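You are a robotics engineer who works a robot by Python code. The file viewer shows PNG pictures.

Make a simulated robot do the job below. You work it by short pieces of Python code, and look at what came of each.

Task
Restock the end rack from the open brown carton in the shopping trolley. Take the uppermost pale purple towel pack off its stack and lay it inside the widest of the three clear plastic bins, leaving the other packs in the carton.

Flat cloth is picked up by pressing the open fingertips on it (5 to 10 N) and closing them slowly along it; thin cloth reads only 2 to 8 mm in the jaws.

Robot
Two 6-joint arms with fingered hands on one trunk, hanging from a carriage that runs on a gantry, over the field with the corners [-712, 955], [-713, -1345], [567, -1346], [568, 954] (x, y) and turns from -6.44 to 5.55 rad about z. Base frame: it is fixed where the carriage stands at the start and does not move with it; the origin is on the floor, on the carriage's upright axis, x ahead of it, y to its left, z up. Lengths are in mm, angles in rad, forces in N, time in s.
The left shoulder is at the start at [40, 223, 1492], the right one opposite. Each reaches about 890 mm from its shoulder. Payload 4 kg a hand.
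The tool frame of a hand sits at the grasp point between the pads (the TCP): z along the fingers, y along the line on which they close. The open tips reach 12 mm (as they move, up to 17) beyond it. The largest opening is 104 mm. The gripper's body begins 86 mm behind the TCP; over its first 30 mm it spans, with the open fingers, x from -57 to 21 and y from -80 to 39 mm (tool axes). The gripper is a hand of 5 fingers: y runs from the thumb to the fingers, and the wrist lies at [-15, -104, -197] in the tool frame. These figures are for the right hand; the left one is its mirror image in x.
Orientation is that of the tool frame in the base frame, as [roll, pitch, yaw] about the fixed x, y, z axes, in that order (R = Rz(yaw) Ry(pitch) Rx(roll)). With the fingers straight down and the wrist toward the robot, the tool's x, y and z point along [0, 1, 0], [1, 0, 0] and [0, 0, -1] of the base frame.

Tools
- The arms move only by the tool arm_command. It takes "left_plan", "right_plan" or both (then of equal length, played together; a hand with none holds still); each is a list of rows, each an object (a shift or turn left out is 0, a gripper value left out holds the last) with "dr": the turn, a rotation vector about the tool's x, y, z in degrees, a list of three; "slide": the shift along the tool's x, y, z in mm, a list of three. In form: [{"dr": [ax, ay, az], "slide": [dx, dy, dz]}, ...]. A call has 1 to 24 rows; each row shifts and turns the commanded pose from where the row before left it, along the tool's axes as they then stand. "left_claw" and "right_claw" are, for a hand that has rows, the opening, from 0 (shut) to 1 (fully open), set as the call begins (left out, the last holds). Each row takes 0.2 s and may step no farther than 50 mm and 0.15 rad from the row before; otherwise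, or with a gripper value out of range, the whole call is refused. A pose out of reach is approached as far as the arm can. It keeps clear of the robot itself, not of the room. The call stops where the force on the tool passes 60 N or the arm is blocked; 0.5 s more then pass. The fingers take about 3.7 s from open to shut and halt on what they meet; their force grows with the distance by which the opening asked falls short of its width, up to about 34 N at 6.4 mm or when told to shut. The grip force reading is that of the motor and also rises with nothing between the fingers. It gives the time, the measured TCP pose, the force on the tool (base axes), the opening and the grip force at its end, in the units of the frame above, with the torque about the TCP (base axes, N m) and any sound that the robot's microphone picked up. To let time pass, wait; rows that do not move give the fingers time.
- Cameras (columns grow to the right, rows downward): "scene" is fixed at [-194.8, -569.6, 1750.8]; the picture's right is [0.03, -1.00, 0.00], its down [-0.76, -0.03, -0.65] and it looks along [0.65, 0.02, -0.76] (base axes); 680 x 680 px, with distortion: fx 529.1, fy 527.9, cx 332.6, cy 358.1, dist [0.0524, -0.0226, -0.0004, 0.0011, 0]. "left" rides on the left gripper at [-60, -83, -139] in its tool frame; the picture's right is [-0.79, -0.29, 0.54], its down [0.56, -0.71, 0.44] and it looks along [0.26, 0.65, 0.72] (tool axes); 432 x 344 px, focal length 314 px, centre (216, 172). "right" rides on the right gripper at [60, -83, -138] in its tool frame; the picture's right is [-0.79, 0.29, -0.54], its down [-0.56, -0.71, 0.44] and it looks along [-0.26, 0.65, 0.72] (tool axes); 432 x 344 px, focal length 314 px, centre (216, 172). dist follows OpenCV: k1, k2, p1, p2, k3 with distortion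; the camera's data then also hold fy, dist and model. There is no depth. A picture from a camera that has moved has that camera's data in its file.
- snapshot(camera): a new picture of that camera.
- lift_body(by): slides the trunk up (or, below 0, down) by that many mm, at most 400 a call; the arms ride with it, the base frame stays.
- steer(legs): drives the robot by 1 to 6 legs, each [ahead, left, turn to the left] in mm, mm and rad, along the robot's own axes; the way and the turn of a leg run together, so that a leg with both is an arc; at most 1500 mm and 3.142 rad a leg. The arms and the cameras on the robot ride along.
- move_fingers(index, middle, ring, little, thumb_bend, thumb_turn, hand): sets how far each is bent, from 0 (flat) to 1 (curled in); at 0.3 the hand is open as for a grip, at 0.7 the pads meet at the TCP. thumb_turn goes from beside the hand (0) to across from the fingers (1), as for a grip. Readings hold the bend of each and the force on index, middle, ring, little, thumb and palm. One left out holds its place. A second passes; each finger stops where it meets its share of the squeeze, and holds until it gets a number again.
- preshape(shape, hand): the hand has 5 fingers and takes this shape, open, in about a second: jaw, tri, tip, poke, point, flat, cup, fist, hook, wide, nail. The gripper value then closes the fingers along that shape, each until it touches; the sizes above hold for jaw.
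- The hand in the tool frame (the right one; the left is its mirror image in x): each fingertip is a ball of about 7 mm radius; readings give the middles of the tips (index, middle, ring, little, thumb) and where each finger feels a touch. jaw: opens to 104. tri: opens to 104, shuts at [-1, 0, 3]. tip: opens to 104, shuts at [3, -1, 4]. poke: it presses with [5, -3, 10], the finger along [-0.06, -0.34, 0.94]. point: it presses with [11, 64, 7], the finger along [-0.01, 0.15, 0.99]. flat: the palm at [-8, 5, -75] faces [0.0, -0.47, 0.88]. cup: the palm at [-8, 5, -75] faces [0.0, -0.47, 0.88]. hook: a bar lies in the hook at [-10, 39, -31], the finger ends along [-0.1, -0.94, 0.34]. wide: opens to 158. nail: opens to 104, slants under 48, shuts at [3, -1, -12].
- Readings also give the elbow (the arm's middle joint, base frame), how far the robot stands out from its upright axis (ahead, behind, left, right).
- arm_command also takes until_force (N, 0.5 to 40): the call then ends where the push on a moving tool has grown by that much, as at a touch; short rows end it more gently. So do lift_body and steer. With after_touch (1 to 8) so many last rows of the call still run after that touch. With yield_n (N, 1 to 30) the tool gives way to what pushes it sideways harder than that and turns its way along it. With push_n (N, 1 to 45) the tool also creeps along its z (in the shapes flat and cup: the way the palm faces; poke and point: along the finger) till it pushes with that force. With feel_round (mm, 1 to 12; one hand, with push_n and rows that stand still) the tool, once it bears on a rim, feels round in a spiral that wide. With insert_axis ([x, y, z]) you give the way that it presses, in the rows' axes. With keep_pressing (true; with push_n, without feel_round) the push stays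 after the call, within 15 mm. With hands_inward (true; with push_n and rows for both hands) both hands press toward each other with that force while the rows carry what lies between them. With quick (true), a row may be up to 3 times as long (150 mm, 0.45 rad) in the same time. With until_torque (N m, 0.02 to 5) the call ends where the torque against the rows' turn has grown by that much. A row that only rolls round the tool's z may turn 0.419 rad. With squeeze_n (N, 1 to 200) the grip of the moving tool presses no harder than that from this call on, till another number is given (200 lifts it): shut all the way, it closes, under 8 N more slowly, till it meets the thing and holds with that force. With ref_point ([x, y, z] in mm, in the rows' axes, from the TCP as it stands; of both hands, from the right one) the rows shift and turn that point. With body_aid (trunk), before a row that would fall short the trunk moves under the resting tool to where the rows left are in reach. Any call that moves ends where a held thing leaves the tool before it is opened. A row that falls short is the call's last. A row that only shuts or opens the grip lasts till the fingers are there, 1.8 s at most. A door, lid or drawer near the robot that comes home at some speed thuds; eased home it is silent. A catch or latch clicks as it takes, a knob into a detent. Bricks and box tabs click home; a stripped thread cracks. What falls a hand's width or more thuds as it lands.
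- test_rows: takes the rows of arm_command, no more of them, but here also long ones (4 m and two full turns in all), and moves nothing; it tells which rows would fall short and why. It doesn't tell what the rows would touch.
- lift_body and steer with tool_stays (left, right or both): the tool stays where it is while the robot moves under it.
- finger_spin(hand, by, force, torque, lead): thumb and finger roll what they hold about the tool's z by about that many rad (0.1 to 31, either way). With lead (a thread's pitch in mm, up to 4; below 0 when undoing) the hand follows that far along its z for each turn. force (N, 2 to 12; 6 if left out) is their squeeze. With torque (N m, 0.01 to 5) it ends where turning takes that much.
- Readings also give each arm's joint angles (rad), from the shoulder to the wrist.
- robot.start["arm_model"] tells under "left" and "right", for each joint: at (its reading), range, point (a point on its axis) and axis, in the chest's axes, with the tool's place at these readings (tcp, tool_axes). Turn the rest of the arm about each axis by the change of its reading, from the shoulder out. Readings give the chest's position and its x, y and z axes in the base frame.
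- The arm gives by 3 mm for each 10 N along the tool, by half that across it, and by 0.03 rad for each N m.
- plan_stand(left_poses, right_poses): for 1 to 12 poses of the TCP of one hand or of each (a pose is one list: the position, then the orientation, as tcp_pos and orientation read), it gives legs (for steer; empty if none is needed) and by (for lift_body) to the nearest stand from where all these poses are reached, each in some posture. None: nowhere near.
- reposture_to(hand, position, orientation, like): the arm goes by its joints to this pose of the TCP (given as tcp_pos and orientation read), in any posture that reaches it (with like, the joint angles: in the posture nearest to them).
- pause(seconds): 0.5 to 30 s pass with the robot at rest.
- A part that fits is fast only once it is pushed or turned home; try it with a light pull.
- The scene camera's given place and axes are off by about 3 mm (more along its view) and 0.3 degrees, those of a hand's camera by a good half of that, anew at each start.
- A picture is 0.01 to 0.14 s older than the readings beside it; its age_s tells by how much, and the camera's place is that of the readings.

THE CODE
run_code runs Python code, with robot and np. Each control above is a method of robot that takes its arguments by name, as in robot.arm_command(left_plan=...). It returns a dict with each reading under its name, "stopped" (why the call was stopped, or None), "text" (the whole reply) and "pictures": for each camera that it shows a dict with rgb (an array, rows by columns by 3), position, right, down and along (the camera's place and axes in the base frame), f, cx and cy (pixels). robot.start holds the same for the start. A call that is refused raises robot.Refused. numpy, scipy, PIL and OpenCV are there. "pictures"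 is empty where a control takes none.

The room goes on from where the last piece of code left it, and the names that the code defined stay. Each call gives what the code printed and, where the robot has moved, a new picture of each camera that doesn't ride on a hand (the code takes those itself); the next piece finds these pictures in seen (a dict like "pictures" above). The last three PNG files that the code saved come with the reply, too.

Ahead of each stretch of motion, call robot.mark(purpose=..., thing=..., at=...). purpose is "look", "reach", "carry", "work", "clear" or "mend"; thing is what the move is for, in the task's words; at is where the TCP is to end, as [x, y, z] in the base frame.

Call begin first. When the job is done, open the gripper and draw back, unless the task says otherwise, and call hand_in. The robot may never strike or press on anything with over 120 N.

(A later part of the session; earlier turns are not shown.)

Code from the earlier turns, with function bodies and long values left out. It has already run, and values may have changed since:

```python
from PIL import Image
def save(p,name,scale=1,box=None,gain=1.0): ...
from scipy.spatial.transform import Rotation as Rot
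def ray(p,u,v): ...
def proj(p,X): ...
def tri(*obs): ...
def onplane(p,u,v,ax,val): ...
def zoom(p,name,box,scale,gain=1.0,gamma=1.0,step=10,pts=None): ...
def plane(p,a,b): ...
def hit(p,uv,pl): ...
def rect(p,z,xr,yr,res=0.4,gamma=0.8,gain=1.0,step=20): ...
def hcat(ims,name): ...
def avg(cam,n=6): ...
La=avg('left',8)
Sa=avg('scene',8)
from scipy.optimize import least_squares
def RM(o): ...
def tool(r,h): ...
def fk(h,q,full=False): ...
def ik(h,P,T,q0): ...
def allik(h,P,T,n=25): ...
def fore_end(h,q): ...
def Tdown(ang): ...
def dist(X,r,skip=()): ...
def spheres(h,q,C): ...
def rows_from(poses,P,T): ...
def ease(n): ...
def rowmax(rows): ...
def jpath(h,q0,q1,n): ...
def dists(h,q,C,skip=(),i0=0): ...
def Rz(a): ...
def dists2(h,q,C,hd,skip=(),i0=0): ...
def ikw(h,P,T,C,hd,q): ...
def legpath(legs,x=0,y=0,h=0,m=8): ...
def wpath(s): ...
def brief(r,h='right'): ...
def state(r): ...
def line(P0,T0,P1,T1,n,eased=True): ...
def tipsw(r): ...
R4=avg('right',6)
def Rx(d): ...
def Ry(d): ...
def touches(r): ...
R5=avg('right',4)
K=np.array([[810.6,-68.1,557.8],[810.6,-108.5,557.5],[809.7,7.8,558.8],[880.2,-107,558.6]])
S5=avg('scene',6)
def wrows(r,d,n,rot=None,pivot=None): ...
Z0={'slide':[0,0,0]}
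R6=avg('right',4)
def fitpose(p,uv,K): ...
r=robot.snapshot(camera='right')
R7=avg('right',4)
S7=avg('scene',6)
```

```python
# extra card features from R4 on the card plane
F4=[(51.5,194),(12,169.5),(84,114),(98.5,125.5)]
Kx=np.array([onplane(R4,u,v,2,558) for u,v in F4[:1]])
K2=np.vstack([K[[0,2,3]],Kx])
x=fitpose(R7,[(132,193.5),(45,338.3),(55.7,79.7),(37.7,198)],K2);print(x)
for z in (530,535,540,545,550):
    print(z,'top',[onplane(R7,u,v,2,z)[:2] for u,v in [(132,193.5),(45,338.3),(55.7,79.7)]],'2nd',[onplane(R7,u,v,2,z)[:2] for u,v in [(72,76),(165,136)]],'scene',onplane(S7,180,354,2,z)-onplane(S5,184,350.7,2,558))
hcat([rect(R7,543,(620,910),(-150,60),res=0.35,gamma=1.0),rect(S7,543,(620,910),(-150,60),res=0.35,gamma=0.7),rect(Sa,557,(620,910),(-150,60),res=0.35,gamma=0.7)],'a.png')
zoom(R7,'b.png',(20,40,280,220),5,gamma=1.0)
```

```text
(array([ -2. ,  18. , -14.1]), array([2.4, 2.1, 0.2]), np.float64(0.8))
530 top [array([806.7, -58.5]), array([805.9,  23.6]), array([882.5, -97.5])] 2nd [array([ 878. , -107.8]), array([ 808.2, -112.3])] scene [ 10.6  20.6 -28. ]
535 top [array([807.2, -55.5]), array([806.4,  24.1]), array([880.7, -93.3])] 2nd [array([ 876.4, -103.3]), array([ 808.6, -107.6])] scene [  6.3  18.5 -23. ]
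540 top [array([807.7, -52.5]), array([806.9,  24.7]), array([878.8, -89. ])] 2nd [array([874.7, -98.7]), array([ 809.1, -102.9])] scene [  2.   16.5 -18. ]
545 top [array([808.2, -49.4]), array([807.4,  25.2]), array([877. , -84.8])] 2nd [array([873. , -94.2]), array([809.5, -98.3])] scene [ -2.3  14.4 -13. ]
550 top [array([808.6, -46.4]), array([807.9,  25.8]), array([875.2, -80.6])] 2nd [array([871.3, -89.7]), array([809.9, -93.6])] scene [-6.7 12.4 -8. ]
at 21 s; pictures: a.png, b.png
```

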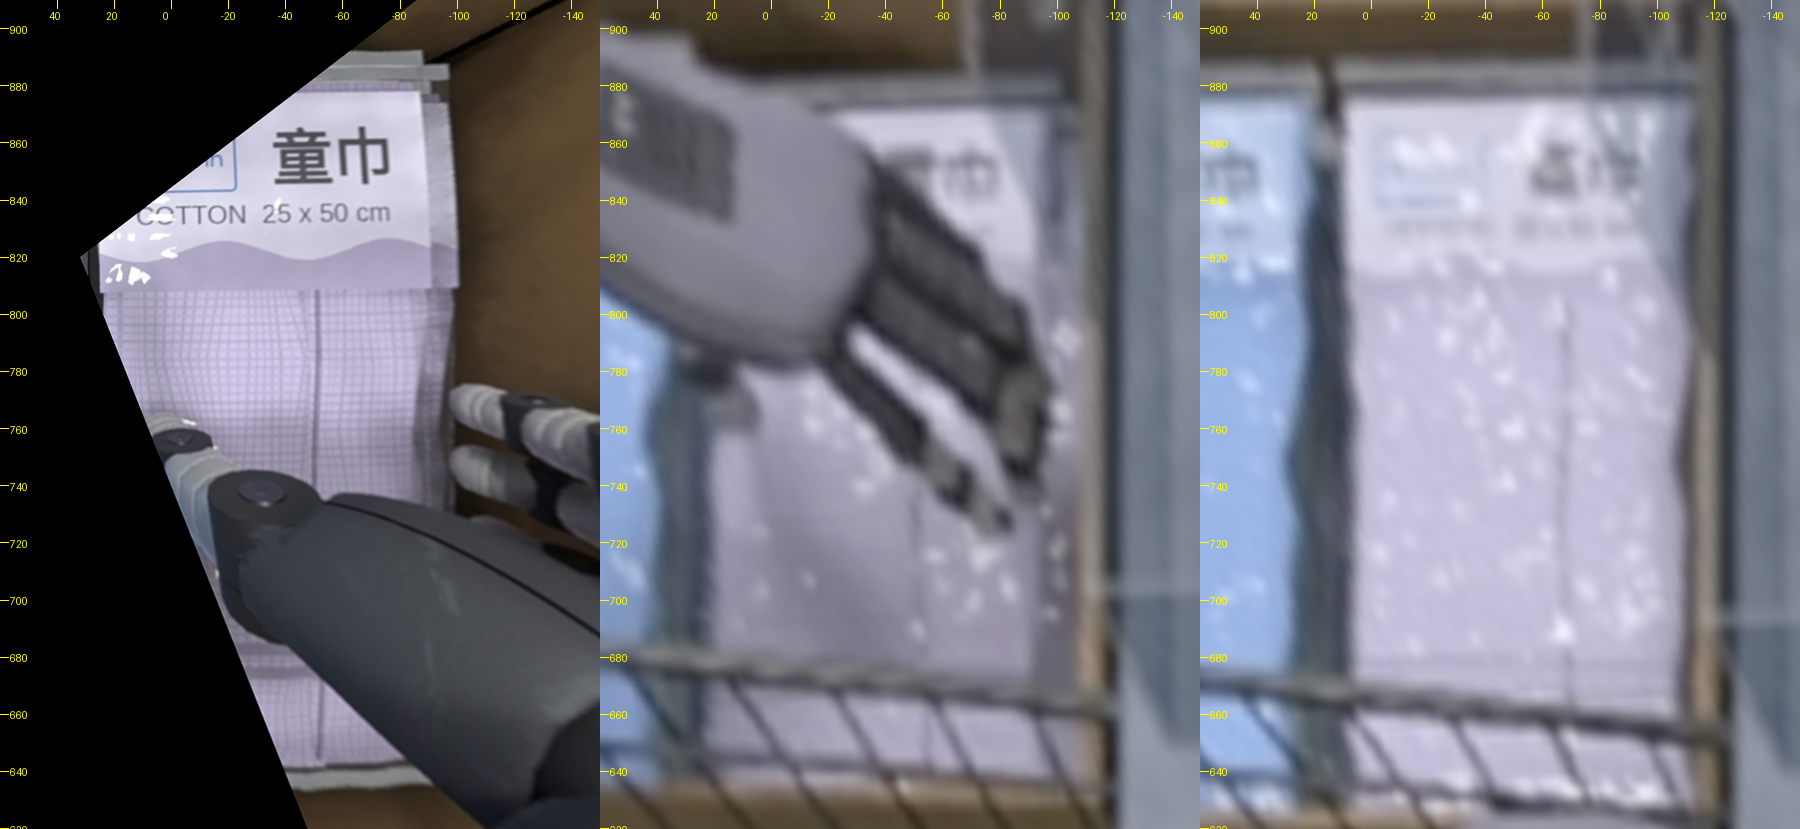

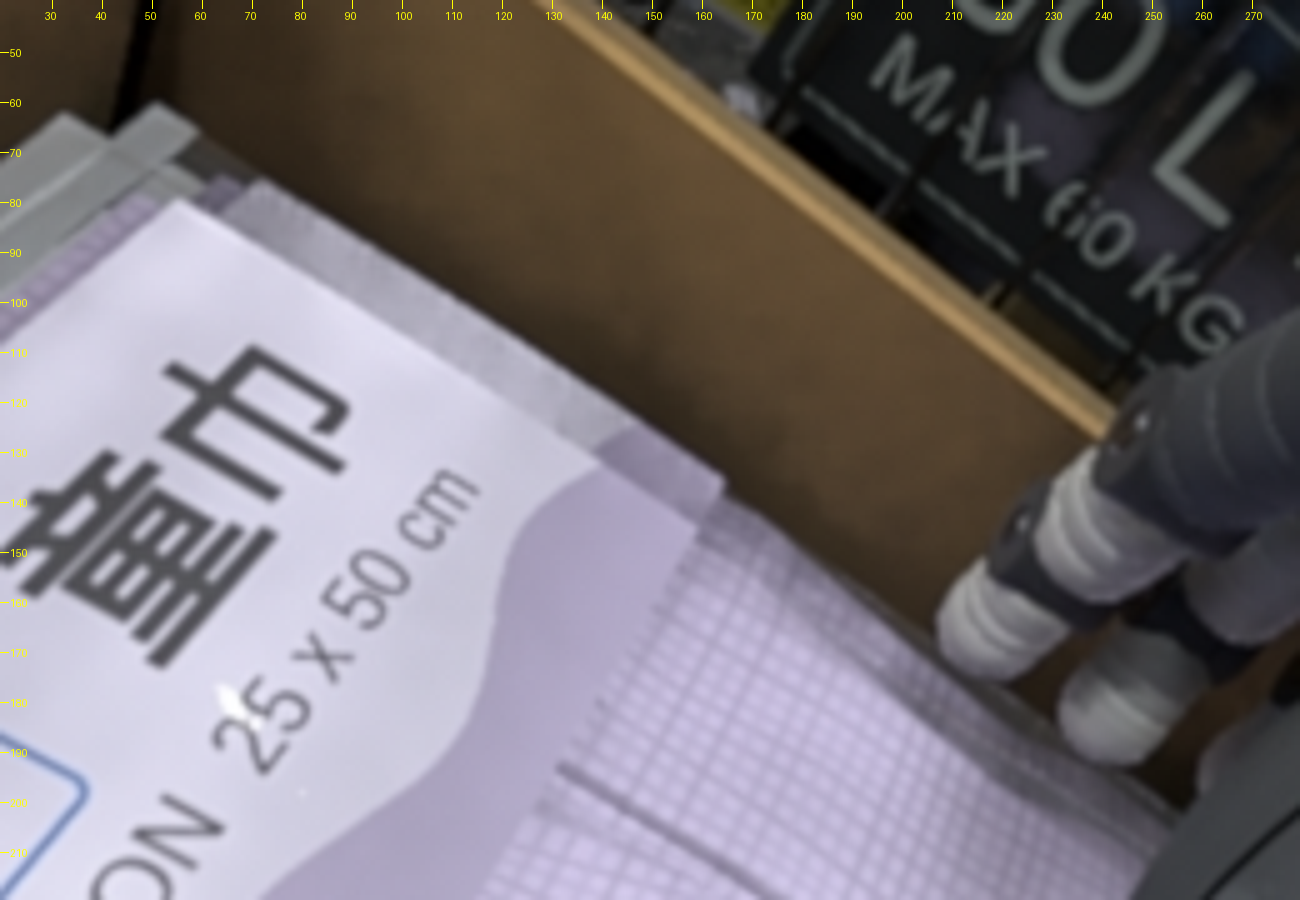

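```python
a=S5['rgb'];b=S7['rgb'];g=a.mean()/b.mean()
d=np.abs(a-b*g).max(2)
Image.fromarray(np.clip(d*5,0,255).astype(np.uint8)).resize((1360,1360)).save('a.png')
hcat([rect(S7,557,(600,920),(-130,180),res=0.4,gamma=0.7),rect(Sa,557,(600,920),(-130,180),res=0.4,gamma=0.7)],'b.png')
L7=avg('left',3)
zoom(R7,'c.png',(0,240,200,344),6,gamma=0.5)
```

```text
at 21 s; pictures: a.png, b.png, c.png
```

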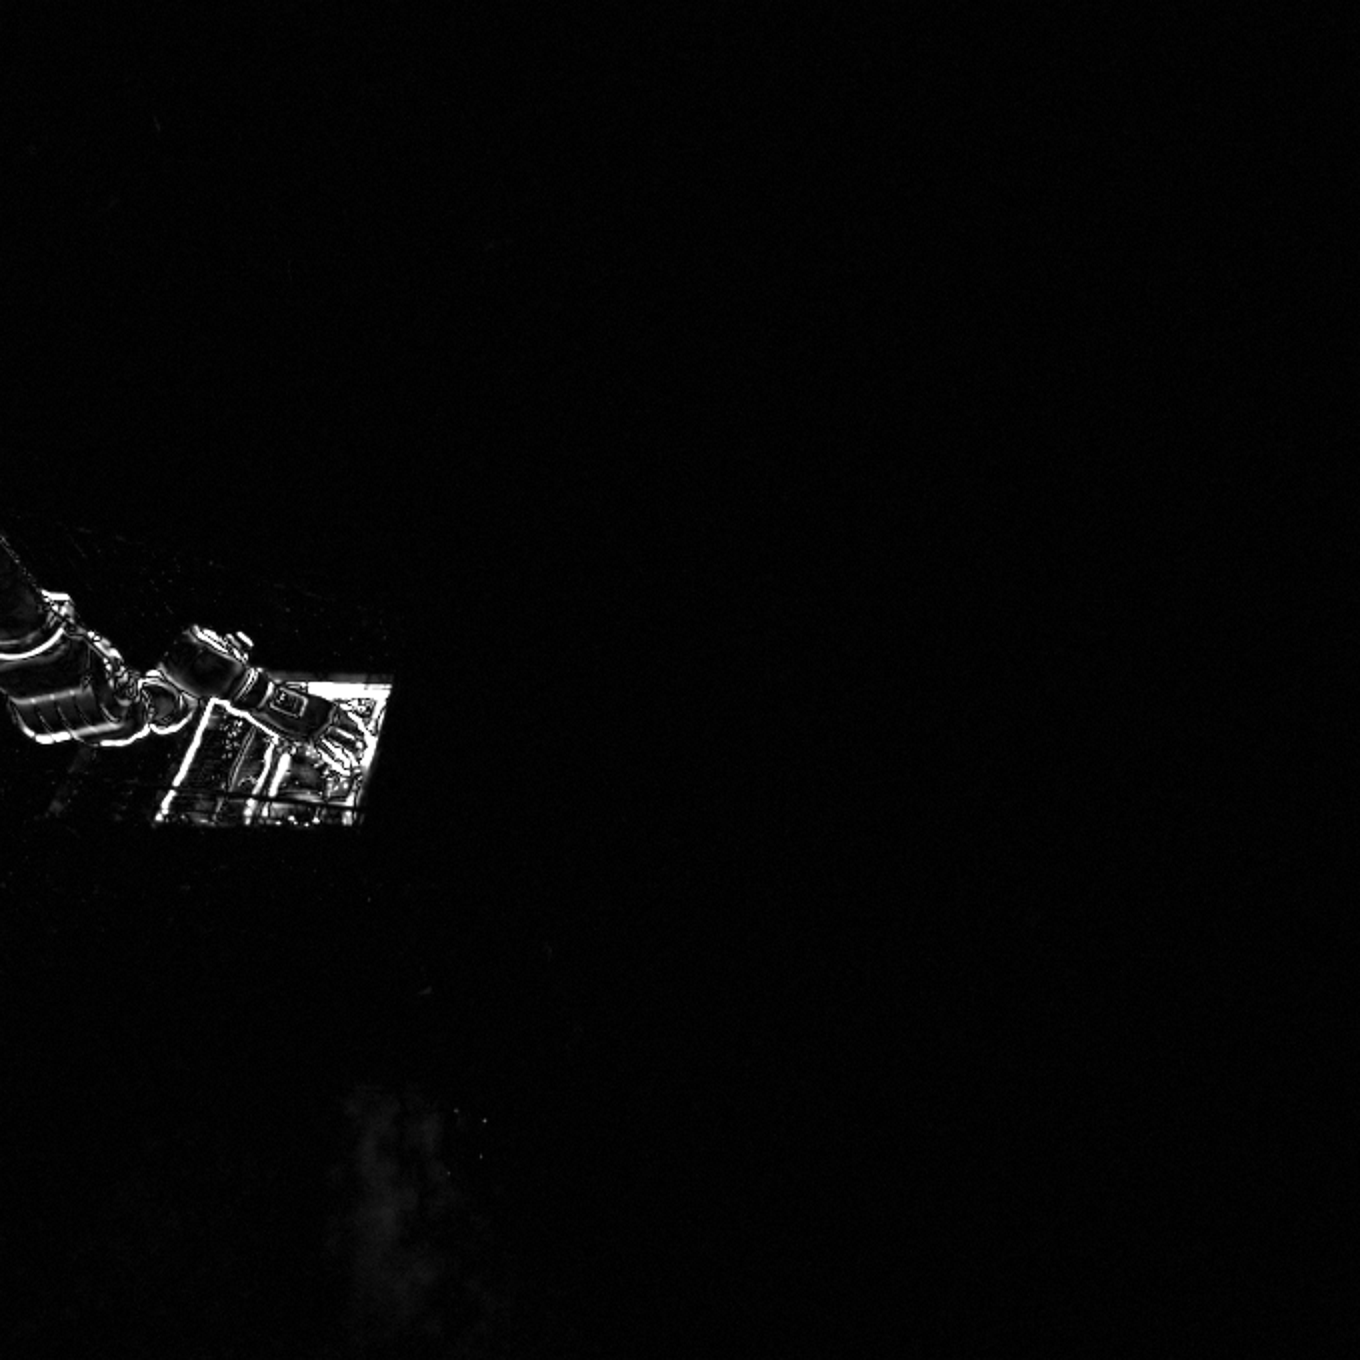

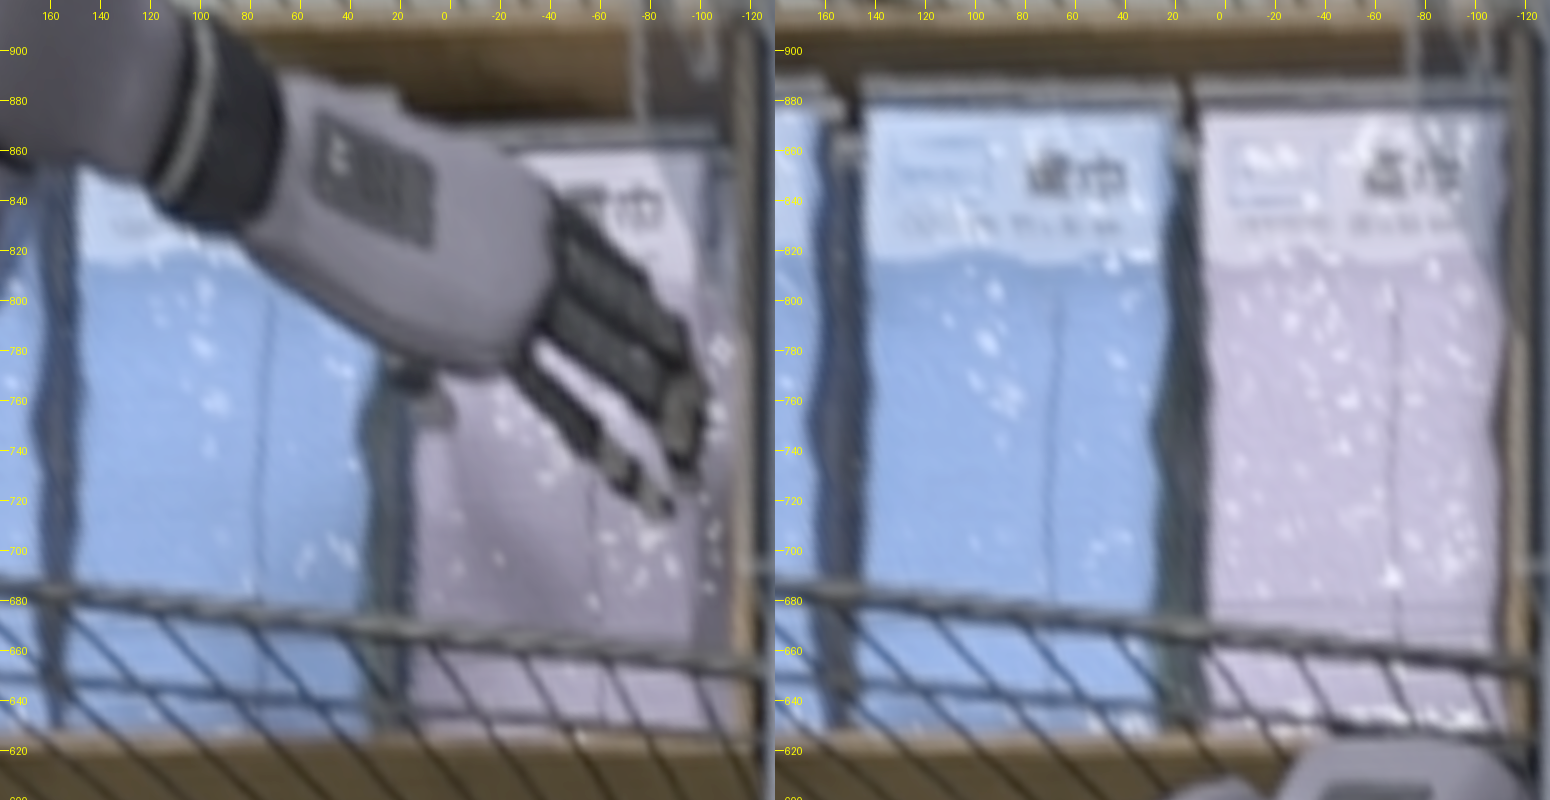

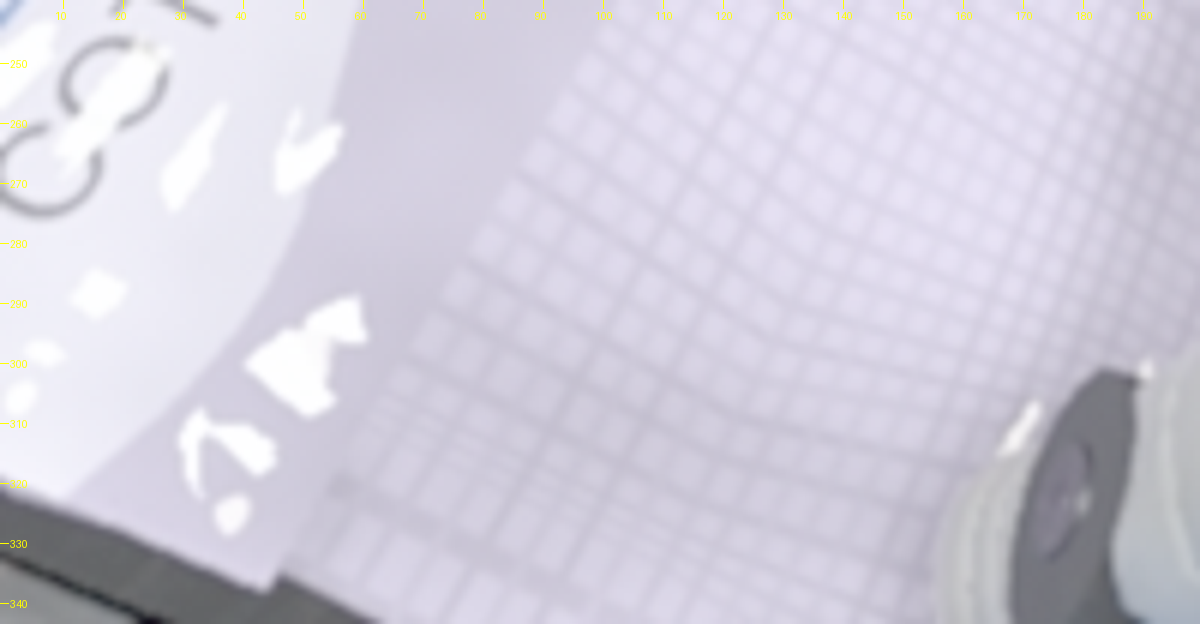

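```python
save(L7,'a.png',2)
zoom(R6,'b.png',(0,230,200,344),7,gamma=0.6,gain=1.3)
zoom(La,'c.png',(280,15,350,85),16,gamma=0.6,gain=1.2)
```

```text
at 21 s; pictures: a.png, b.png, c.png
```

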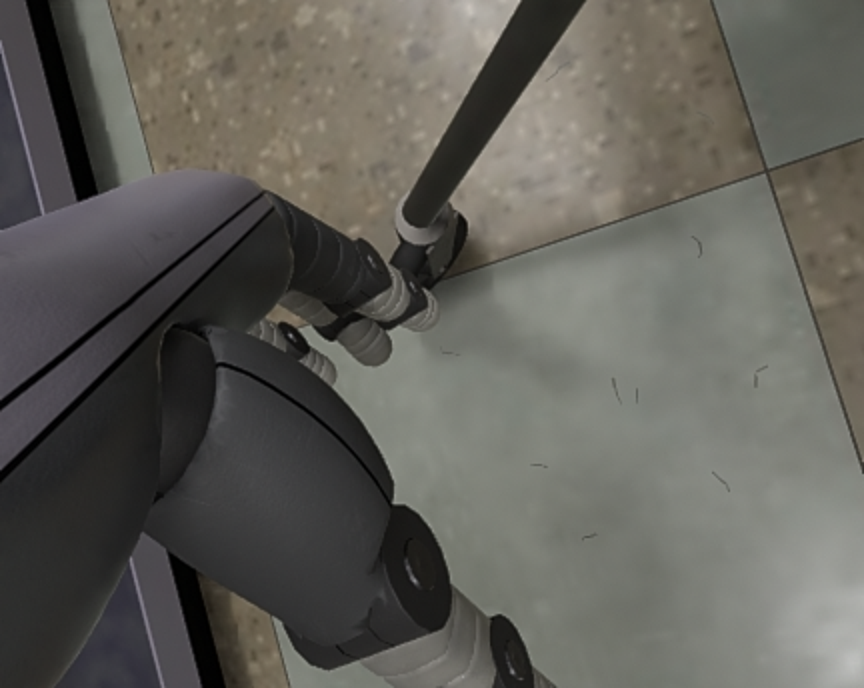

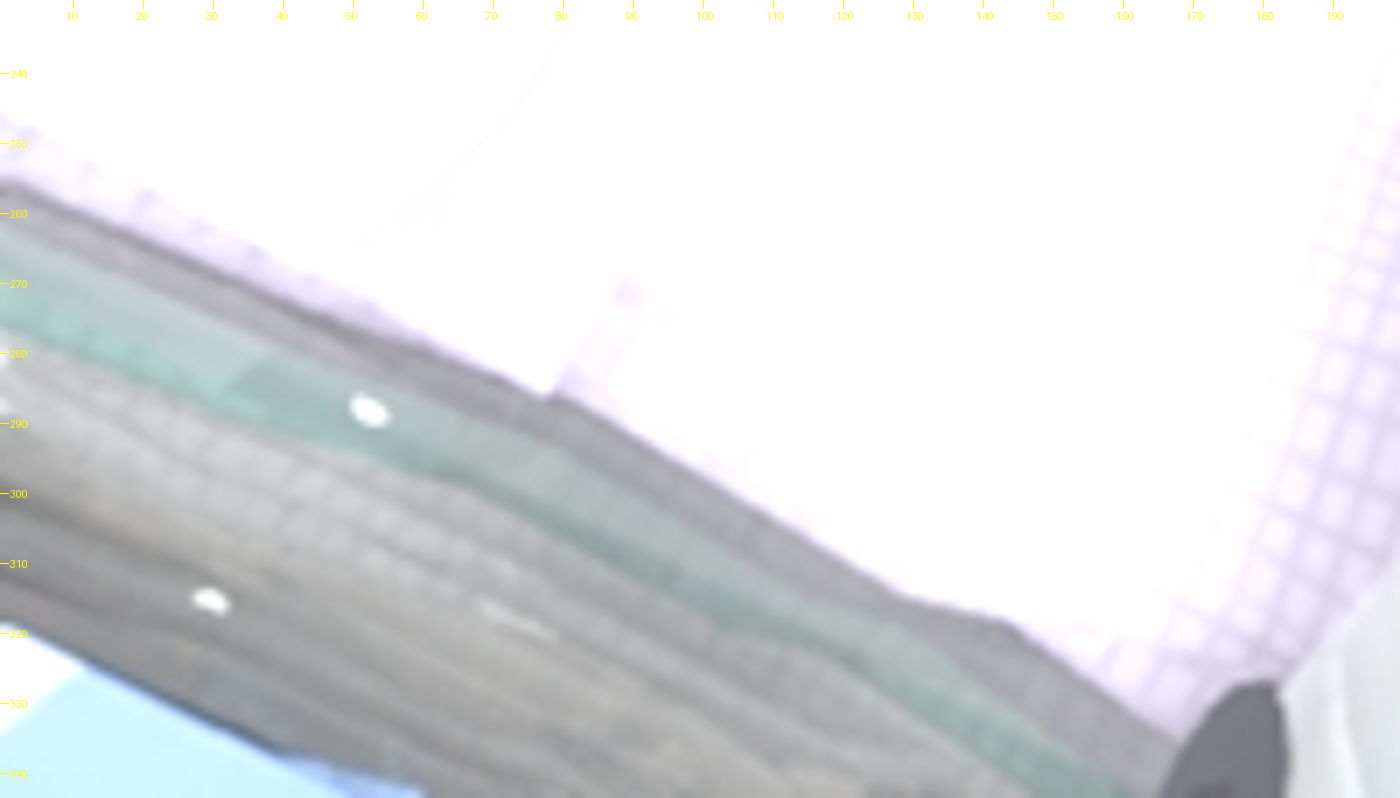

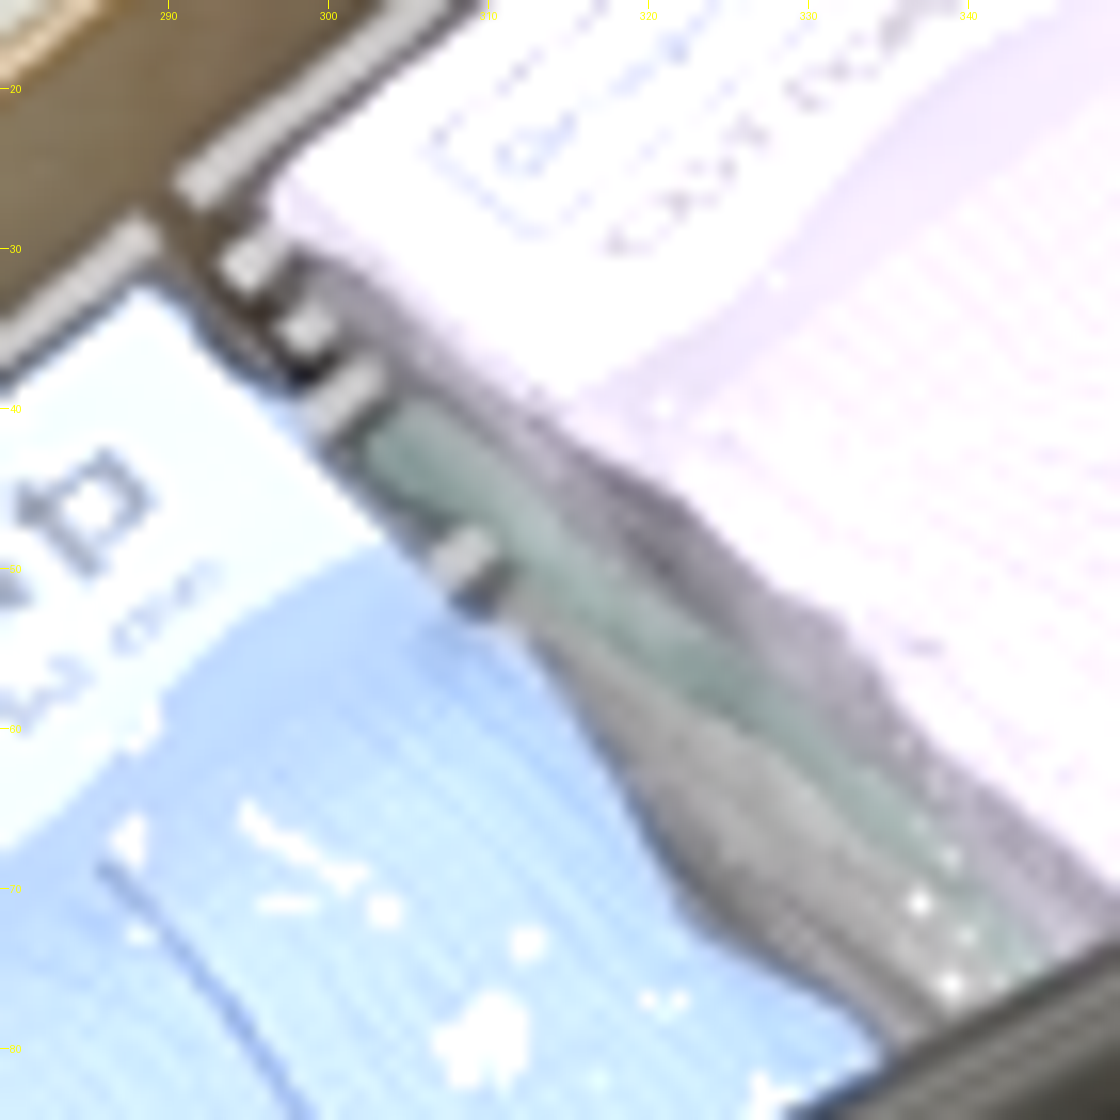

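```python
Pn=np.array([761.6,-45.1,558.3]);Tn=RM([3.124,0.001,0.003])
robot.mark(purpose='mend',thing='uppermost pale purple towel pack',at=[745,20,730])
poses=line(Pn,Tn,[758,-40,600],Tn,2,False)+line(np.array([758,-40,600.]),Tn,[745,20,730],Tn,5,False)
r=robot.arm_command(right_plan=rows_from(poses,Pn,Tn))
print(r['text'])
R8=avg('right',5);S8=avg('scene',6)
zoom(R8,'a.png',(0,0,432,344),3,step=20,gamma=0.8)
zoom(S8,'b.png',(0,240,240,470),6,gamma=0.6)
```

```text
time: 21.5
left_tcp_pos: [365.3, 454.4, 441.4]
left_orientation: [-2.553, 0.016, 1.88]
left_force: [-0.2, -0.1, 0.5]
left_ft_torque: [0.03, 0.03, 0.02]
left_grip_width: 103.7
left_gripper_force: 0.0
left_shape: jaw
left_bend: [0.3, 0.3, 0.3, 0.3, 0.3, 0.98]
left_finger forces: [0.0, 0.0, 0.0, 0.0, 0.0, 0.0]
left_fingertips: [[-11.5, 57.8, 3.5], [9.9, 58.5, 3.5], [30.9, 60.1, 0.3], [55.1, 55.3, -17.5], [-0.3, -59.0, 2.4]]
left_joint angles: [-0.281, 0.079, 0.0, 0.572, -2.773, 0.248, 2.824]
left_elbow: [294.4, 489.7, 961.7]
right_tcp_pos: [761.7, -42.9, 583.0]
right_orientation: [3.124, 0.001, 0.003]
right_force: [0.5, -0.2, 0.2]
right_ft_torque: [0.01, -0.02, 0.0]
right_grip_width: 85.3
right_gripper_force: 0.0
right_shape: wide
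right_bend: [0.37, 0.38, 0.37, 0.4, 0.38, 0.98]
right_finger forces: [0.0, 0.0, 0.1, 0.0, 0.0, 0.1]
right_fingertips: [[10.1, 49.0, 4.3], [-9.7, 49.3, 4.2], [-29.5, 50.0, 0.7], [-53.7, 45.3, -13.3], [0.0, -50.1, 2.8]]
right_joint angles: [-0.108, 0.031, 0.0, 1.033, -0.642, -1.222, 2.182]
right_elbow: [489.8, 45.2, 957.9]
right joints allow a turn about the tool's z of: [1.222, -1.396]
trunk travel left (down, up): [-475.0, 325.0]
robot x, y, heading: [394.5, 257.5, 0.296]
stands out: [375.0, 94.0, 320.0, 466.0]
chest position: [391.5, 258.9, 1302.0]
chest axes: [[0.9571, 0.2898, 0.0002], [-0.2898, 0.9571, 0.0], [-0.0001, -0.0001, 1.0]]
stopped in row 2 (right hand): the held thing left the tool; the commanded pose is now the measured one
at 21 s; pictures: scene, a.png, b.png
```

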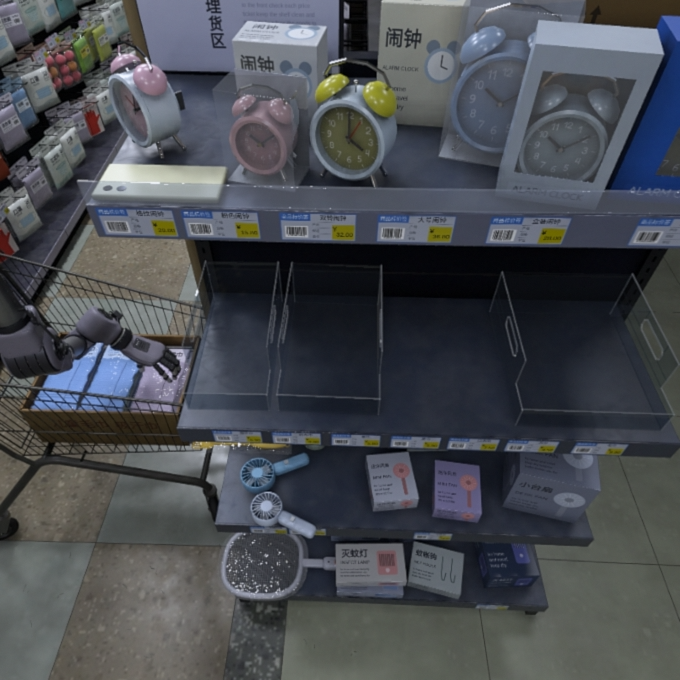

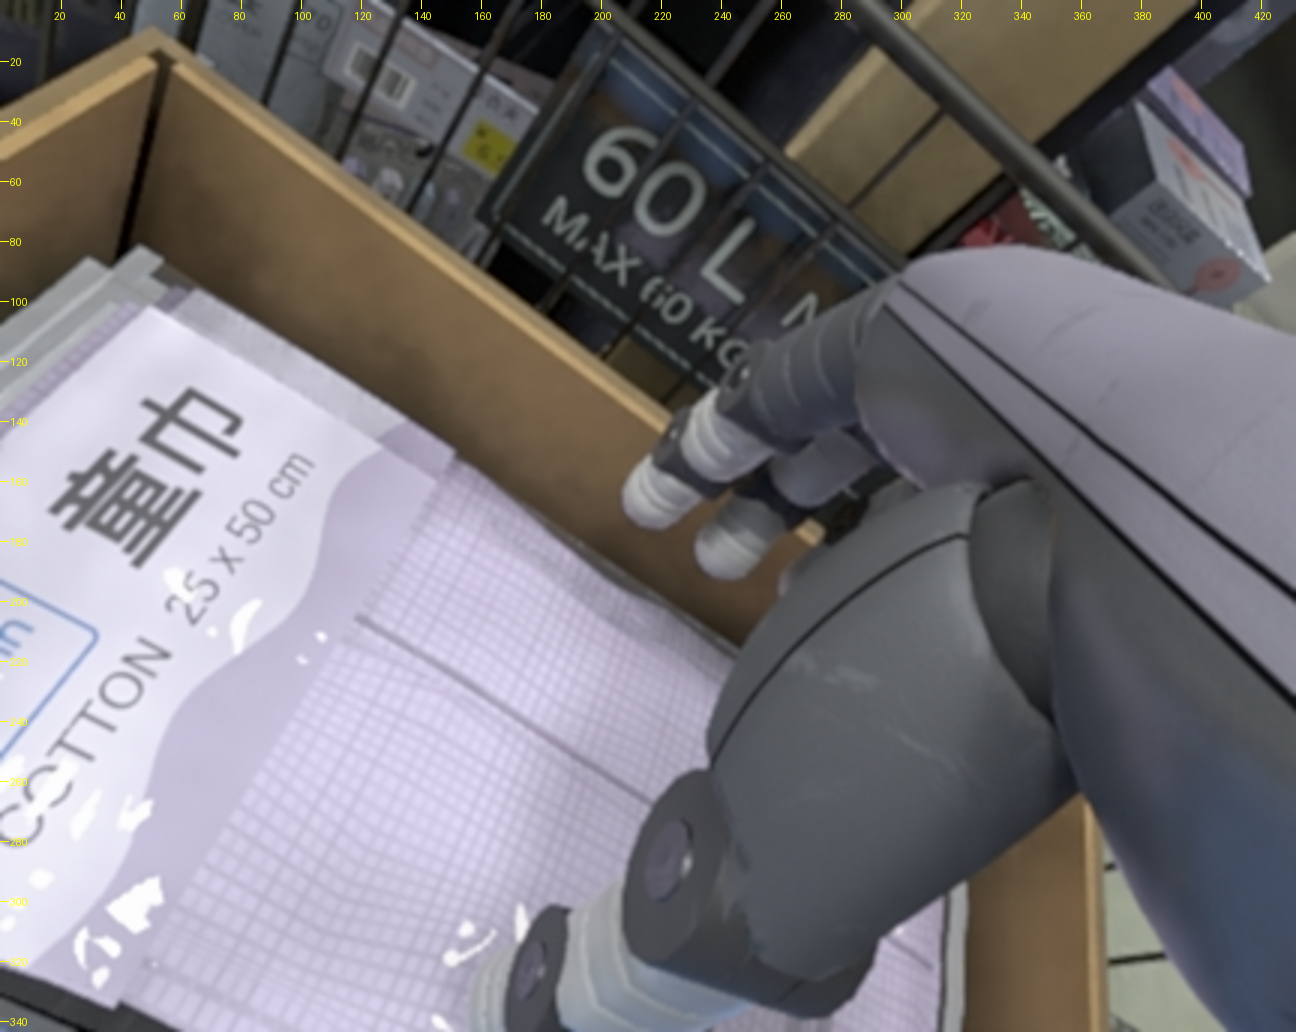

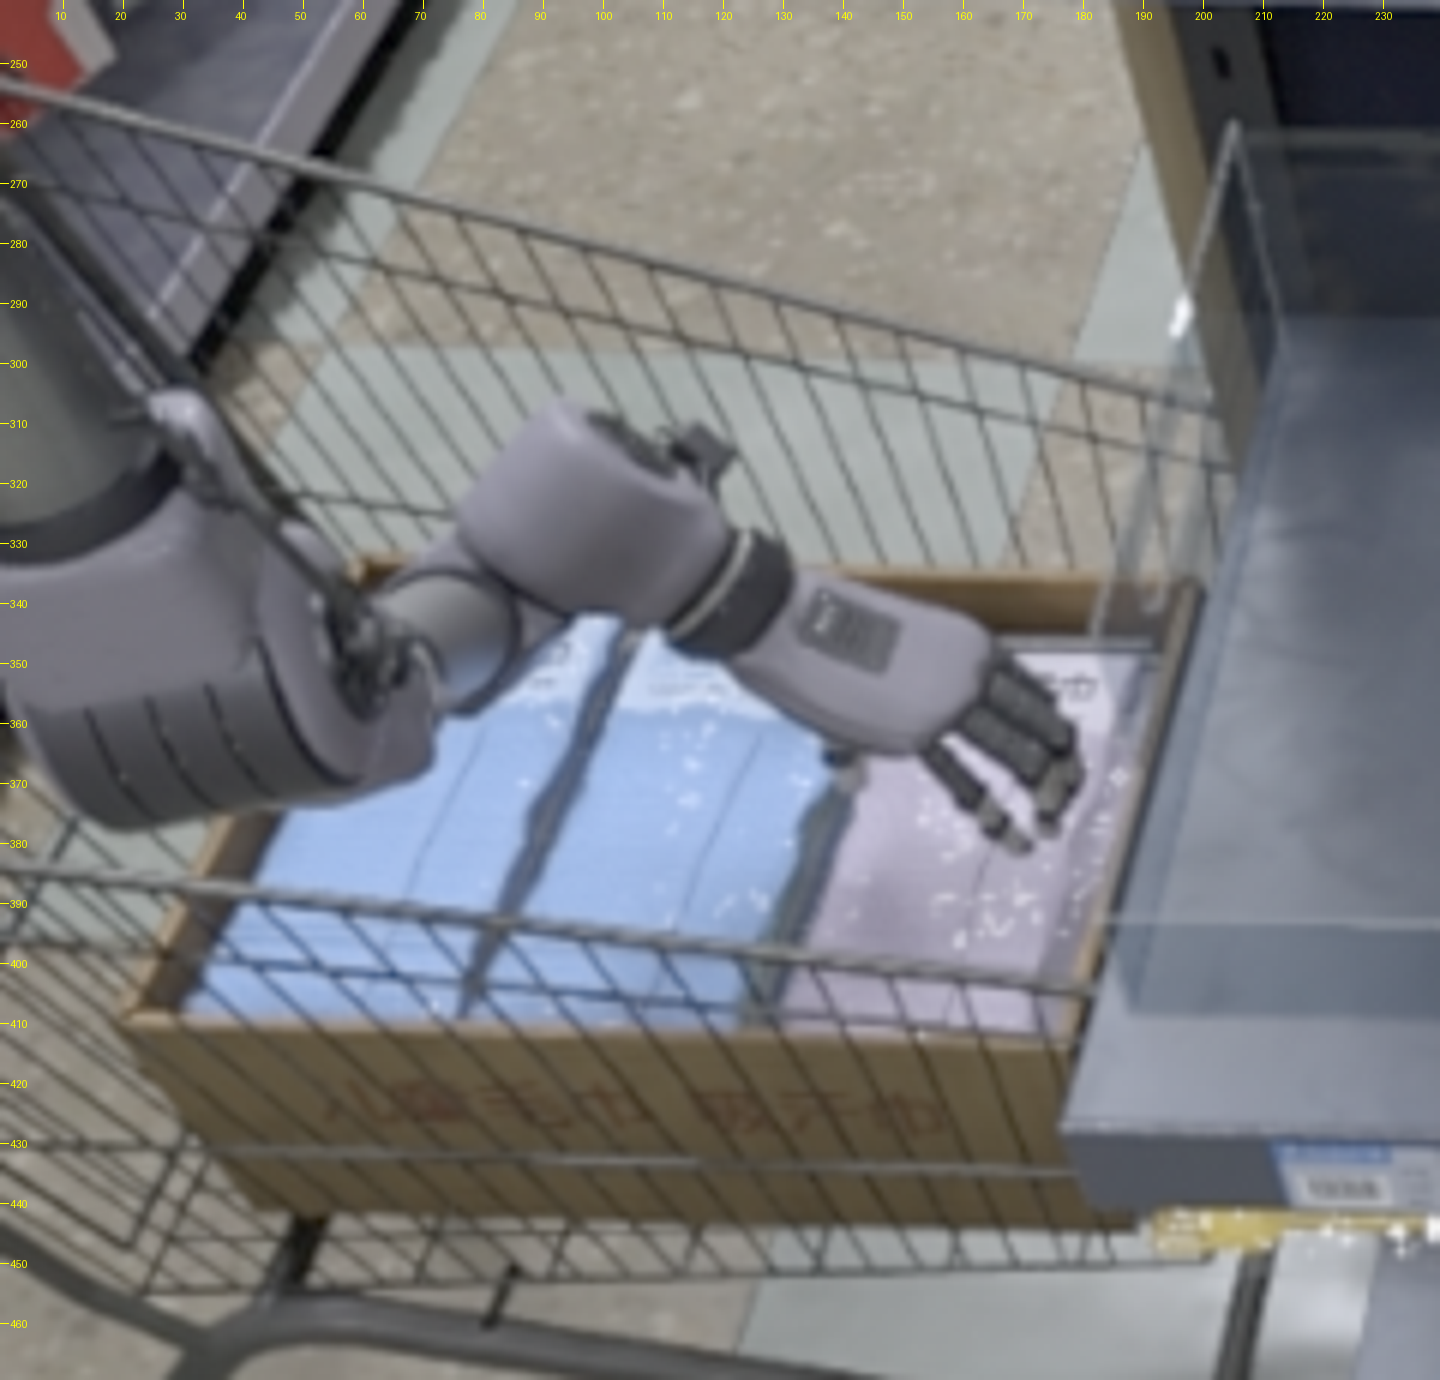

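```python
P,T=tool(r,'right')
robot.mark(purpose='mend',thing='uppermost pale purple towel pack',at=[755,30,780])
r=robot.arm_command(right_plan=rows_from(line(P,T,[755,30,780],T,7),P,T))
brief(r);print(r['text'].split('chest axes')[1])
R9=avg('right',5);S9=avg('scene',6)
zoom(R9,'a.png',(0,0,432,344),3,step=20,gamma=0.7)
zoom(S9,'b.png',(0,240,240,470),6,gamma=0.6)
```

```text
t 23.3 stopped None
  tcp_pos [756.7, 31.5, 781.0]
  orientation [3.124, 0.001, 0.003]
  force [0.0, 0.5, -0.1]
  ft_torque [-0.04, 0.01, -0.01]
  grip_width 85.3
  gripper_force 0.1
  bend [0.37, 0.38, 0.37, 0.4, 0.38, 0.98]
  finger forces [0.1, 0.0, 0.0, 0.0, 0.0, 0.0]
  fingertips [[10.1, 49.0, 4.3], [-9.7, 49.3, 4.2], [-29.5, 50.0, 0.7], [-53.7, 45.3, -13.3], [0.0, -50.1, 2.8]]
  joint angles [-0.227, -0.185, 0.0, 1.806, -0.829, -1.728, 1.766]
  base [394.5, 257.5, 0.296] chest [391.4, 259.0, 1302.0]
: [[0.9571, 0.2898, 0.0], [-0.2898, 0.9571, 0.0001], [0.0, -0.0001, 1.0]]
at 23 s; pictures: scene, a.png, b.png
```

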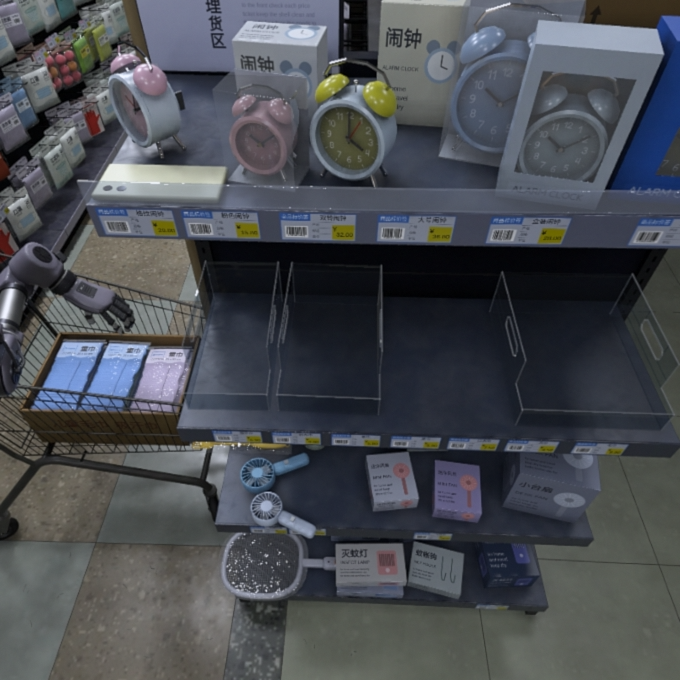

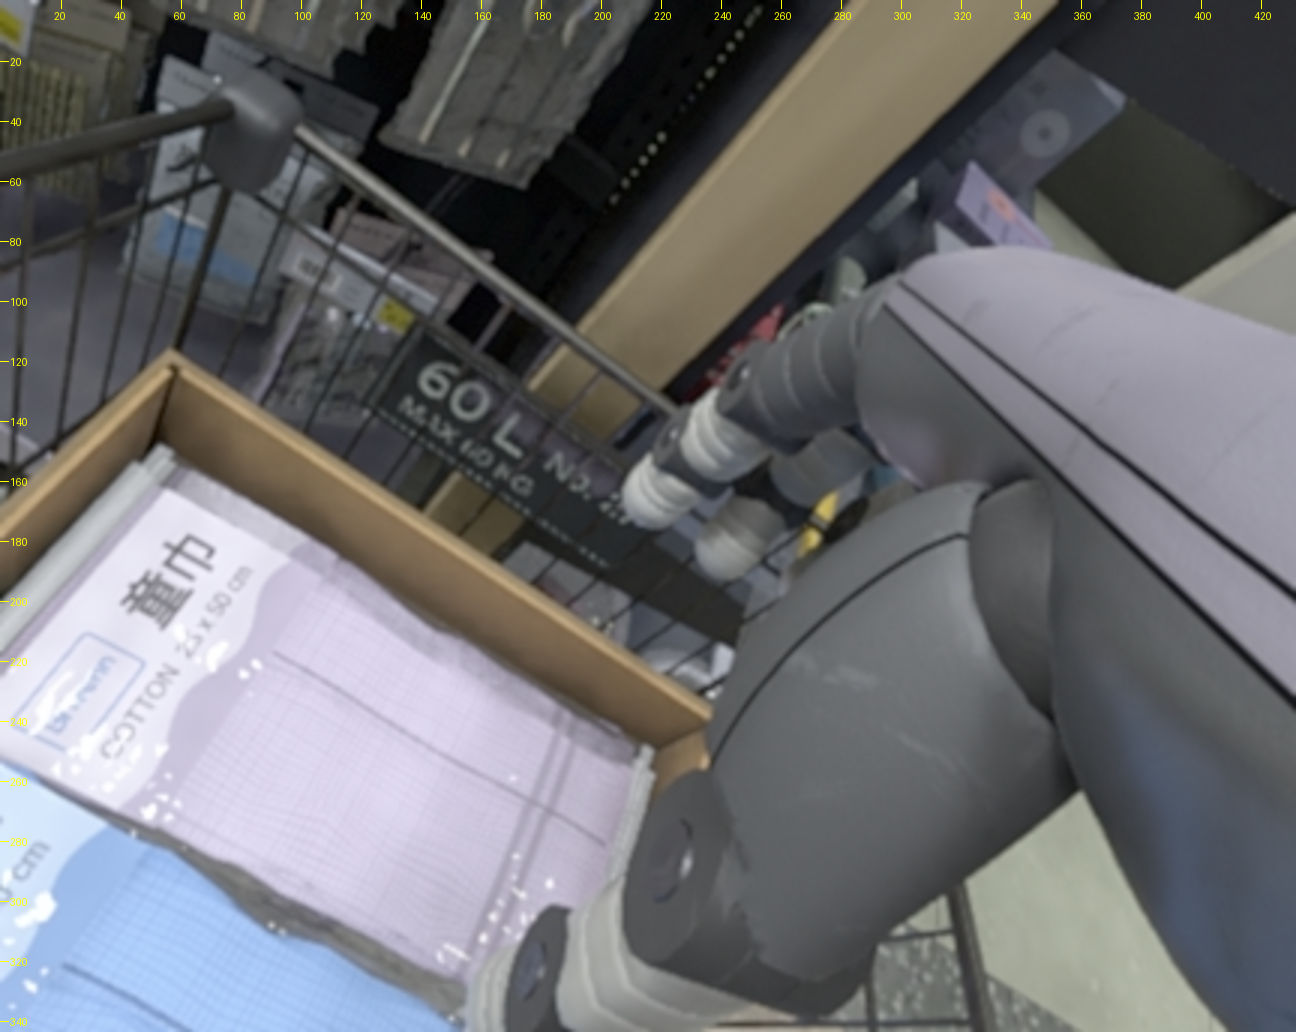

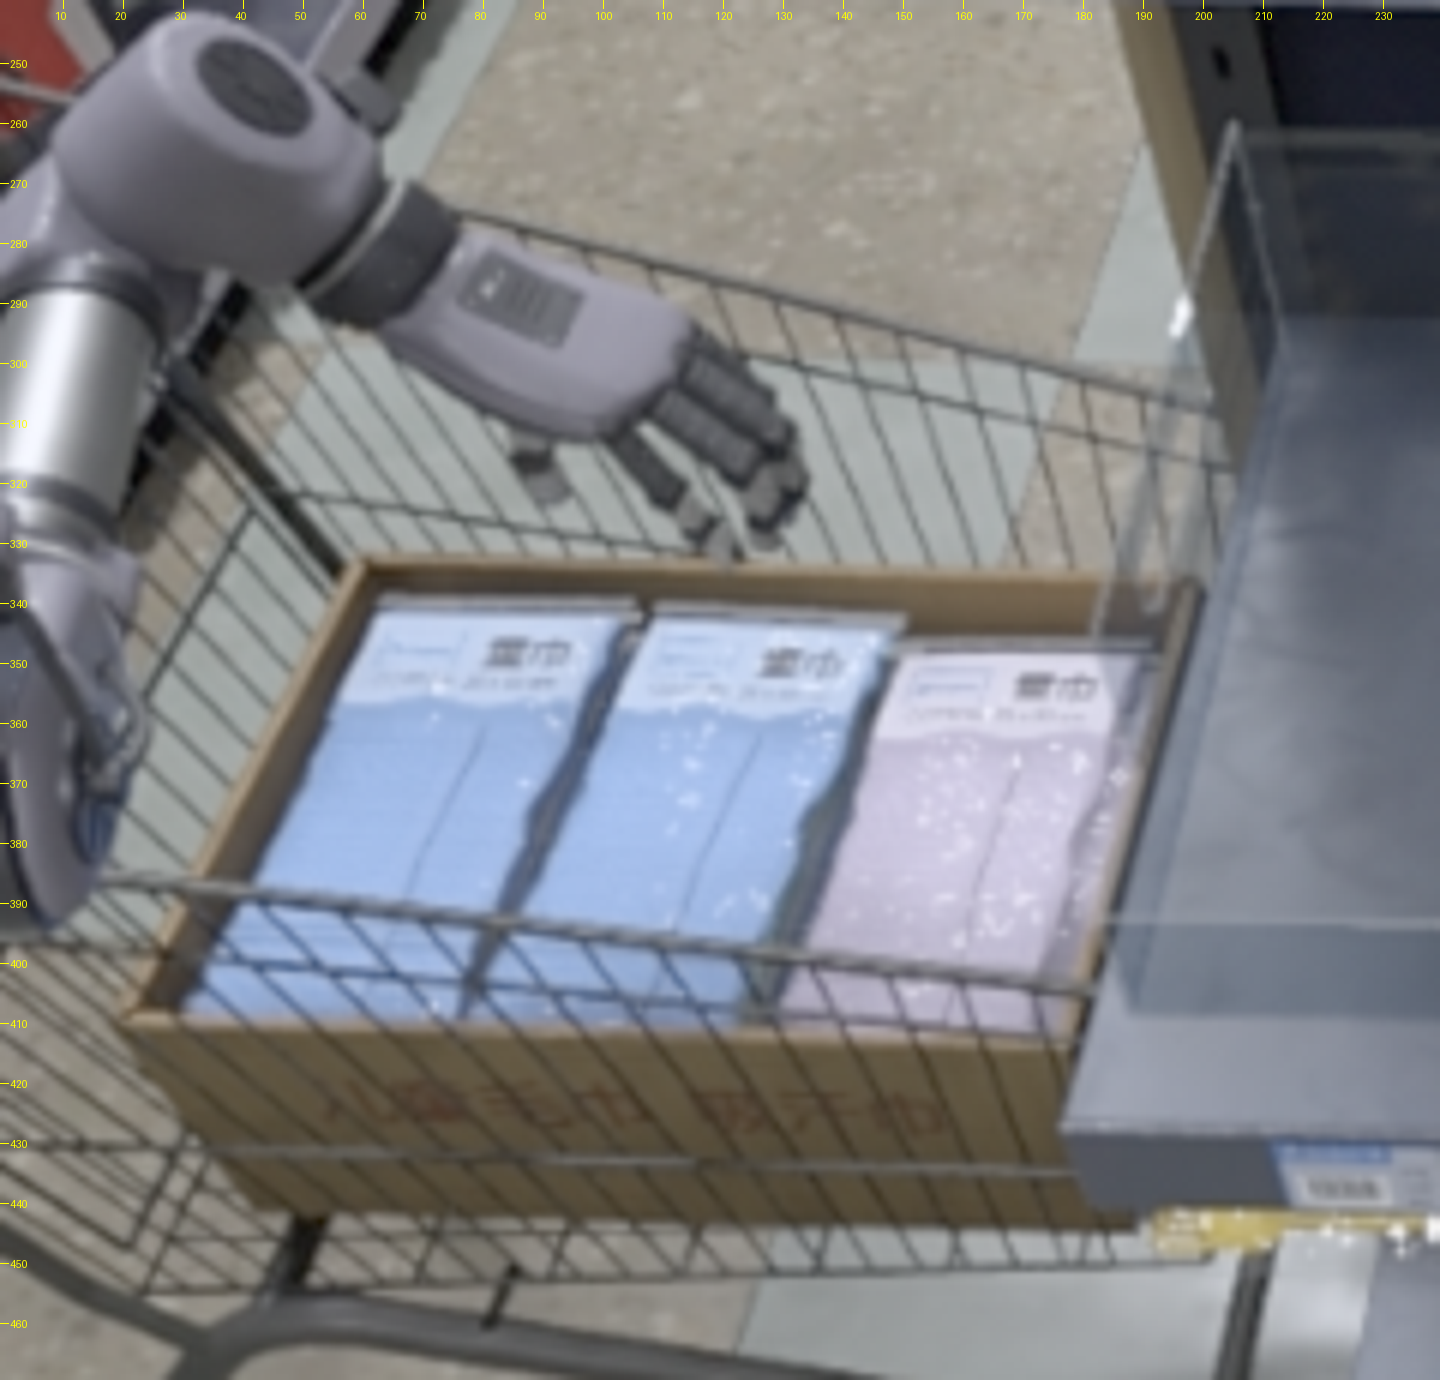

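```python
zoom(R9,'a.png',(20,110,140,230),10,gamma=1.3)
zoom(R8,'b.png',(10,60,180,220),7,gamma=1.3)
zoom(R9,'c.png',(150,210,250,320),10,gamma=1.1)
```

```text
at 23 s; pictures: a.png, b.png, c.png
```

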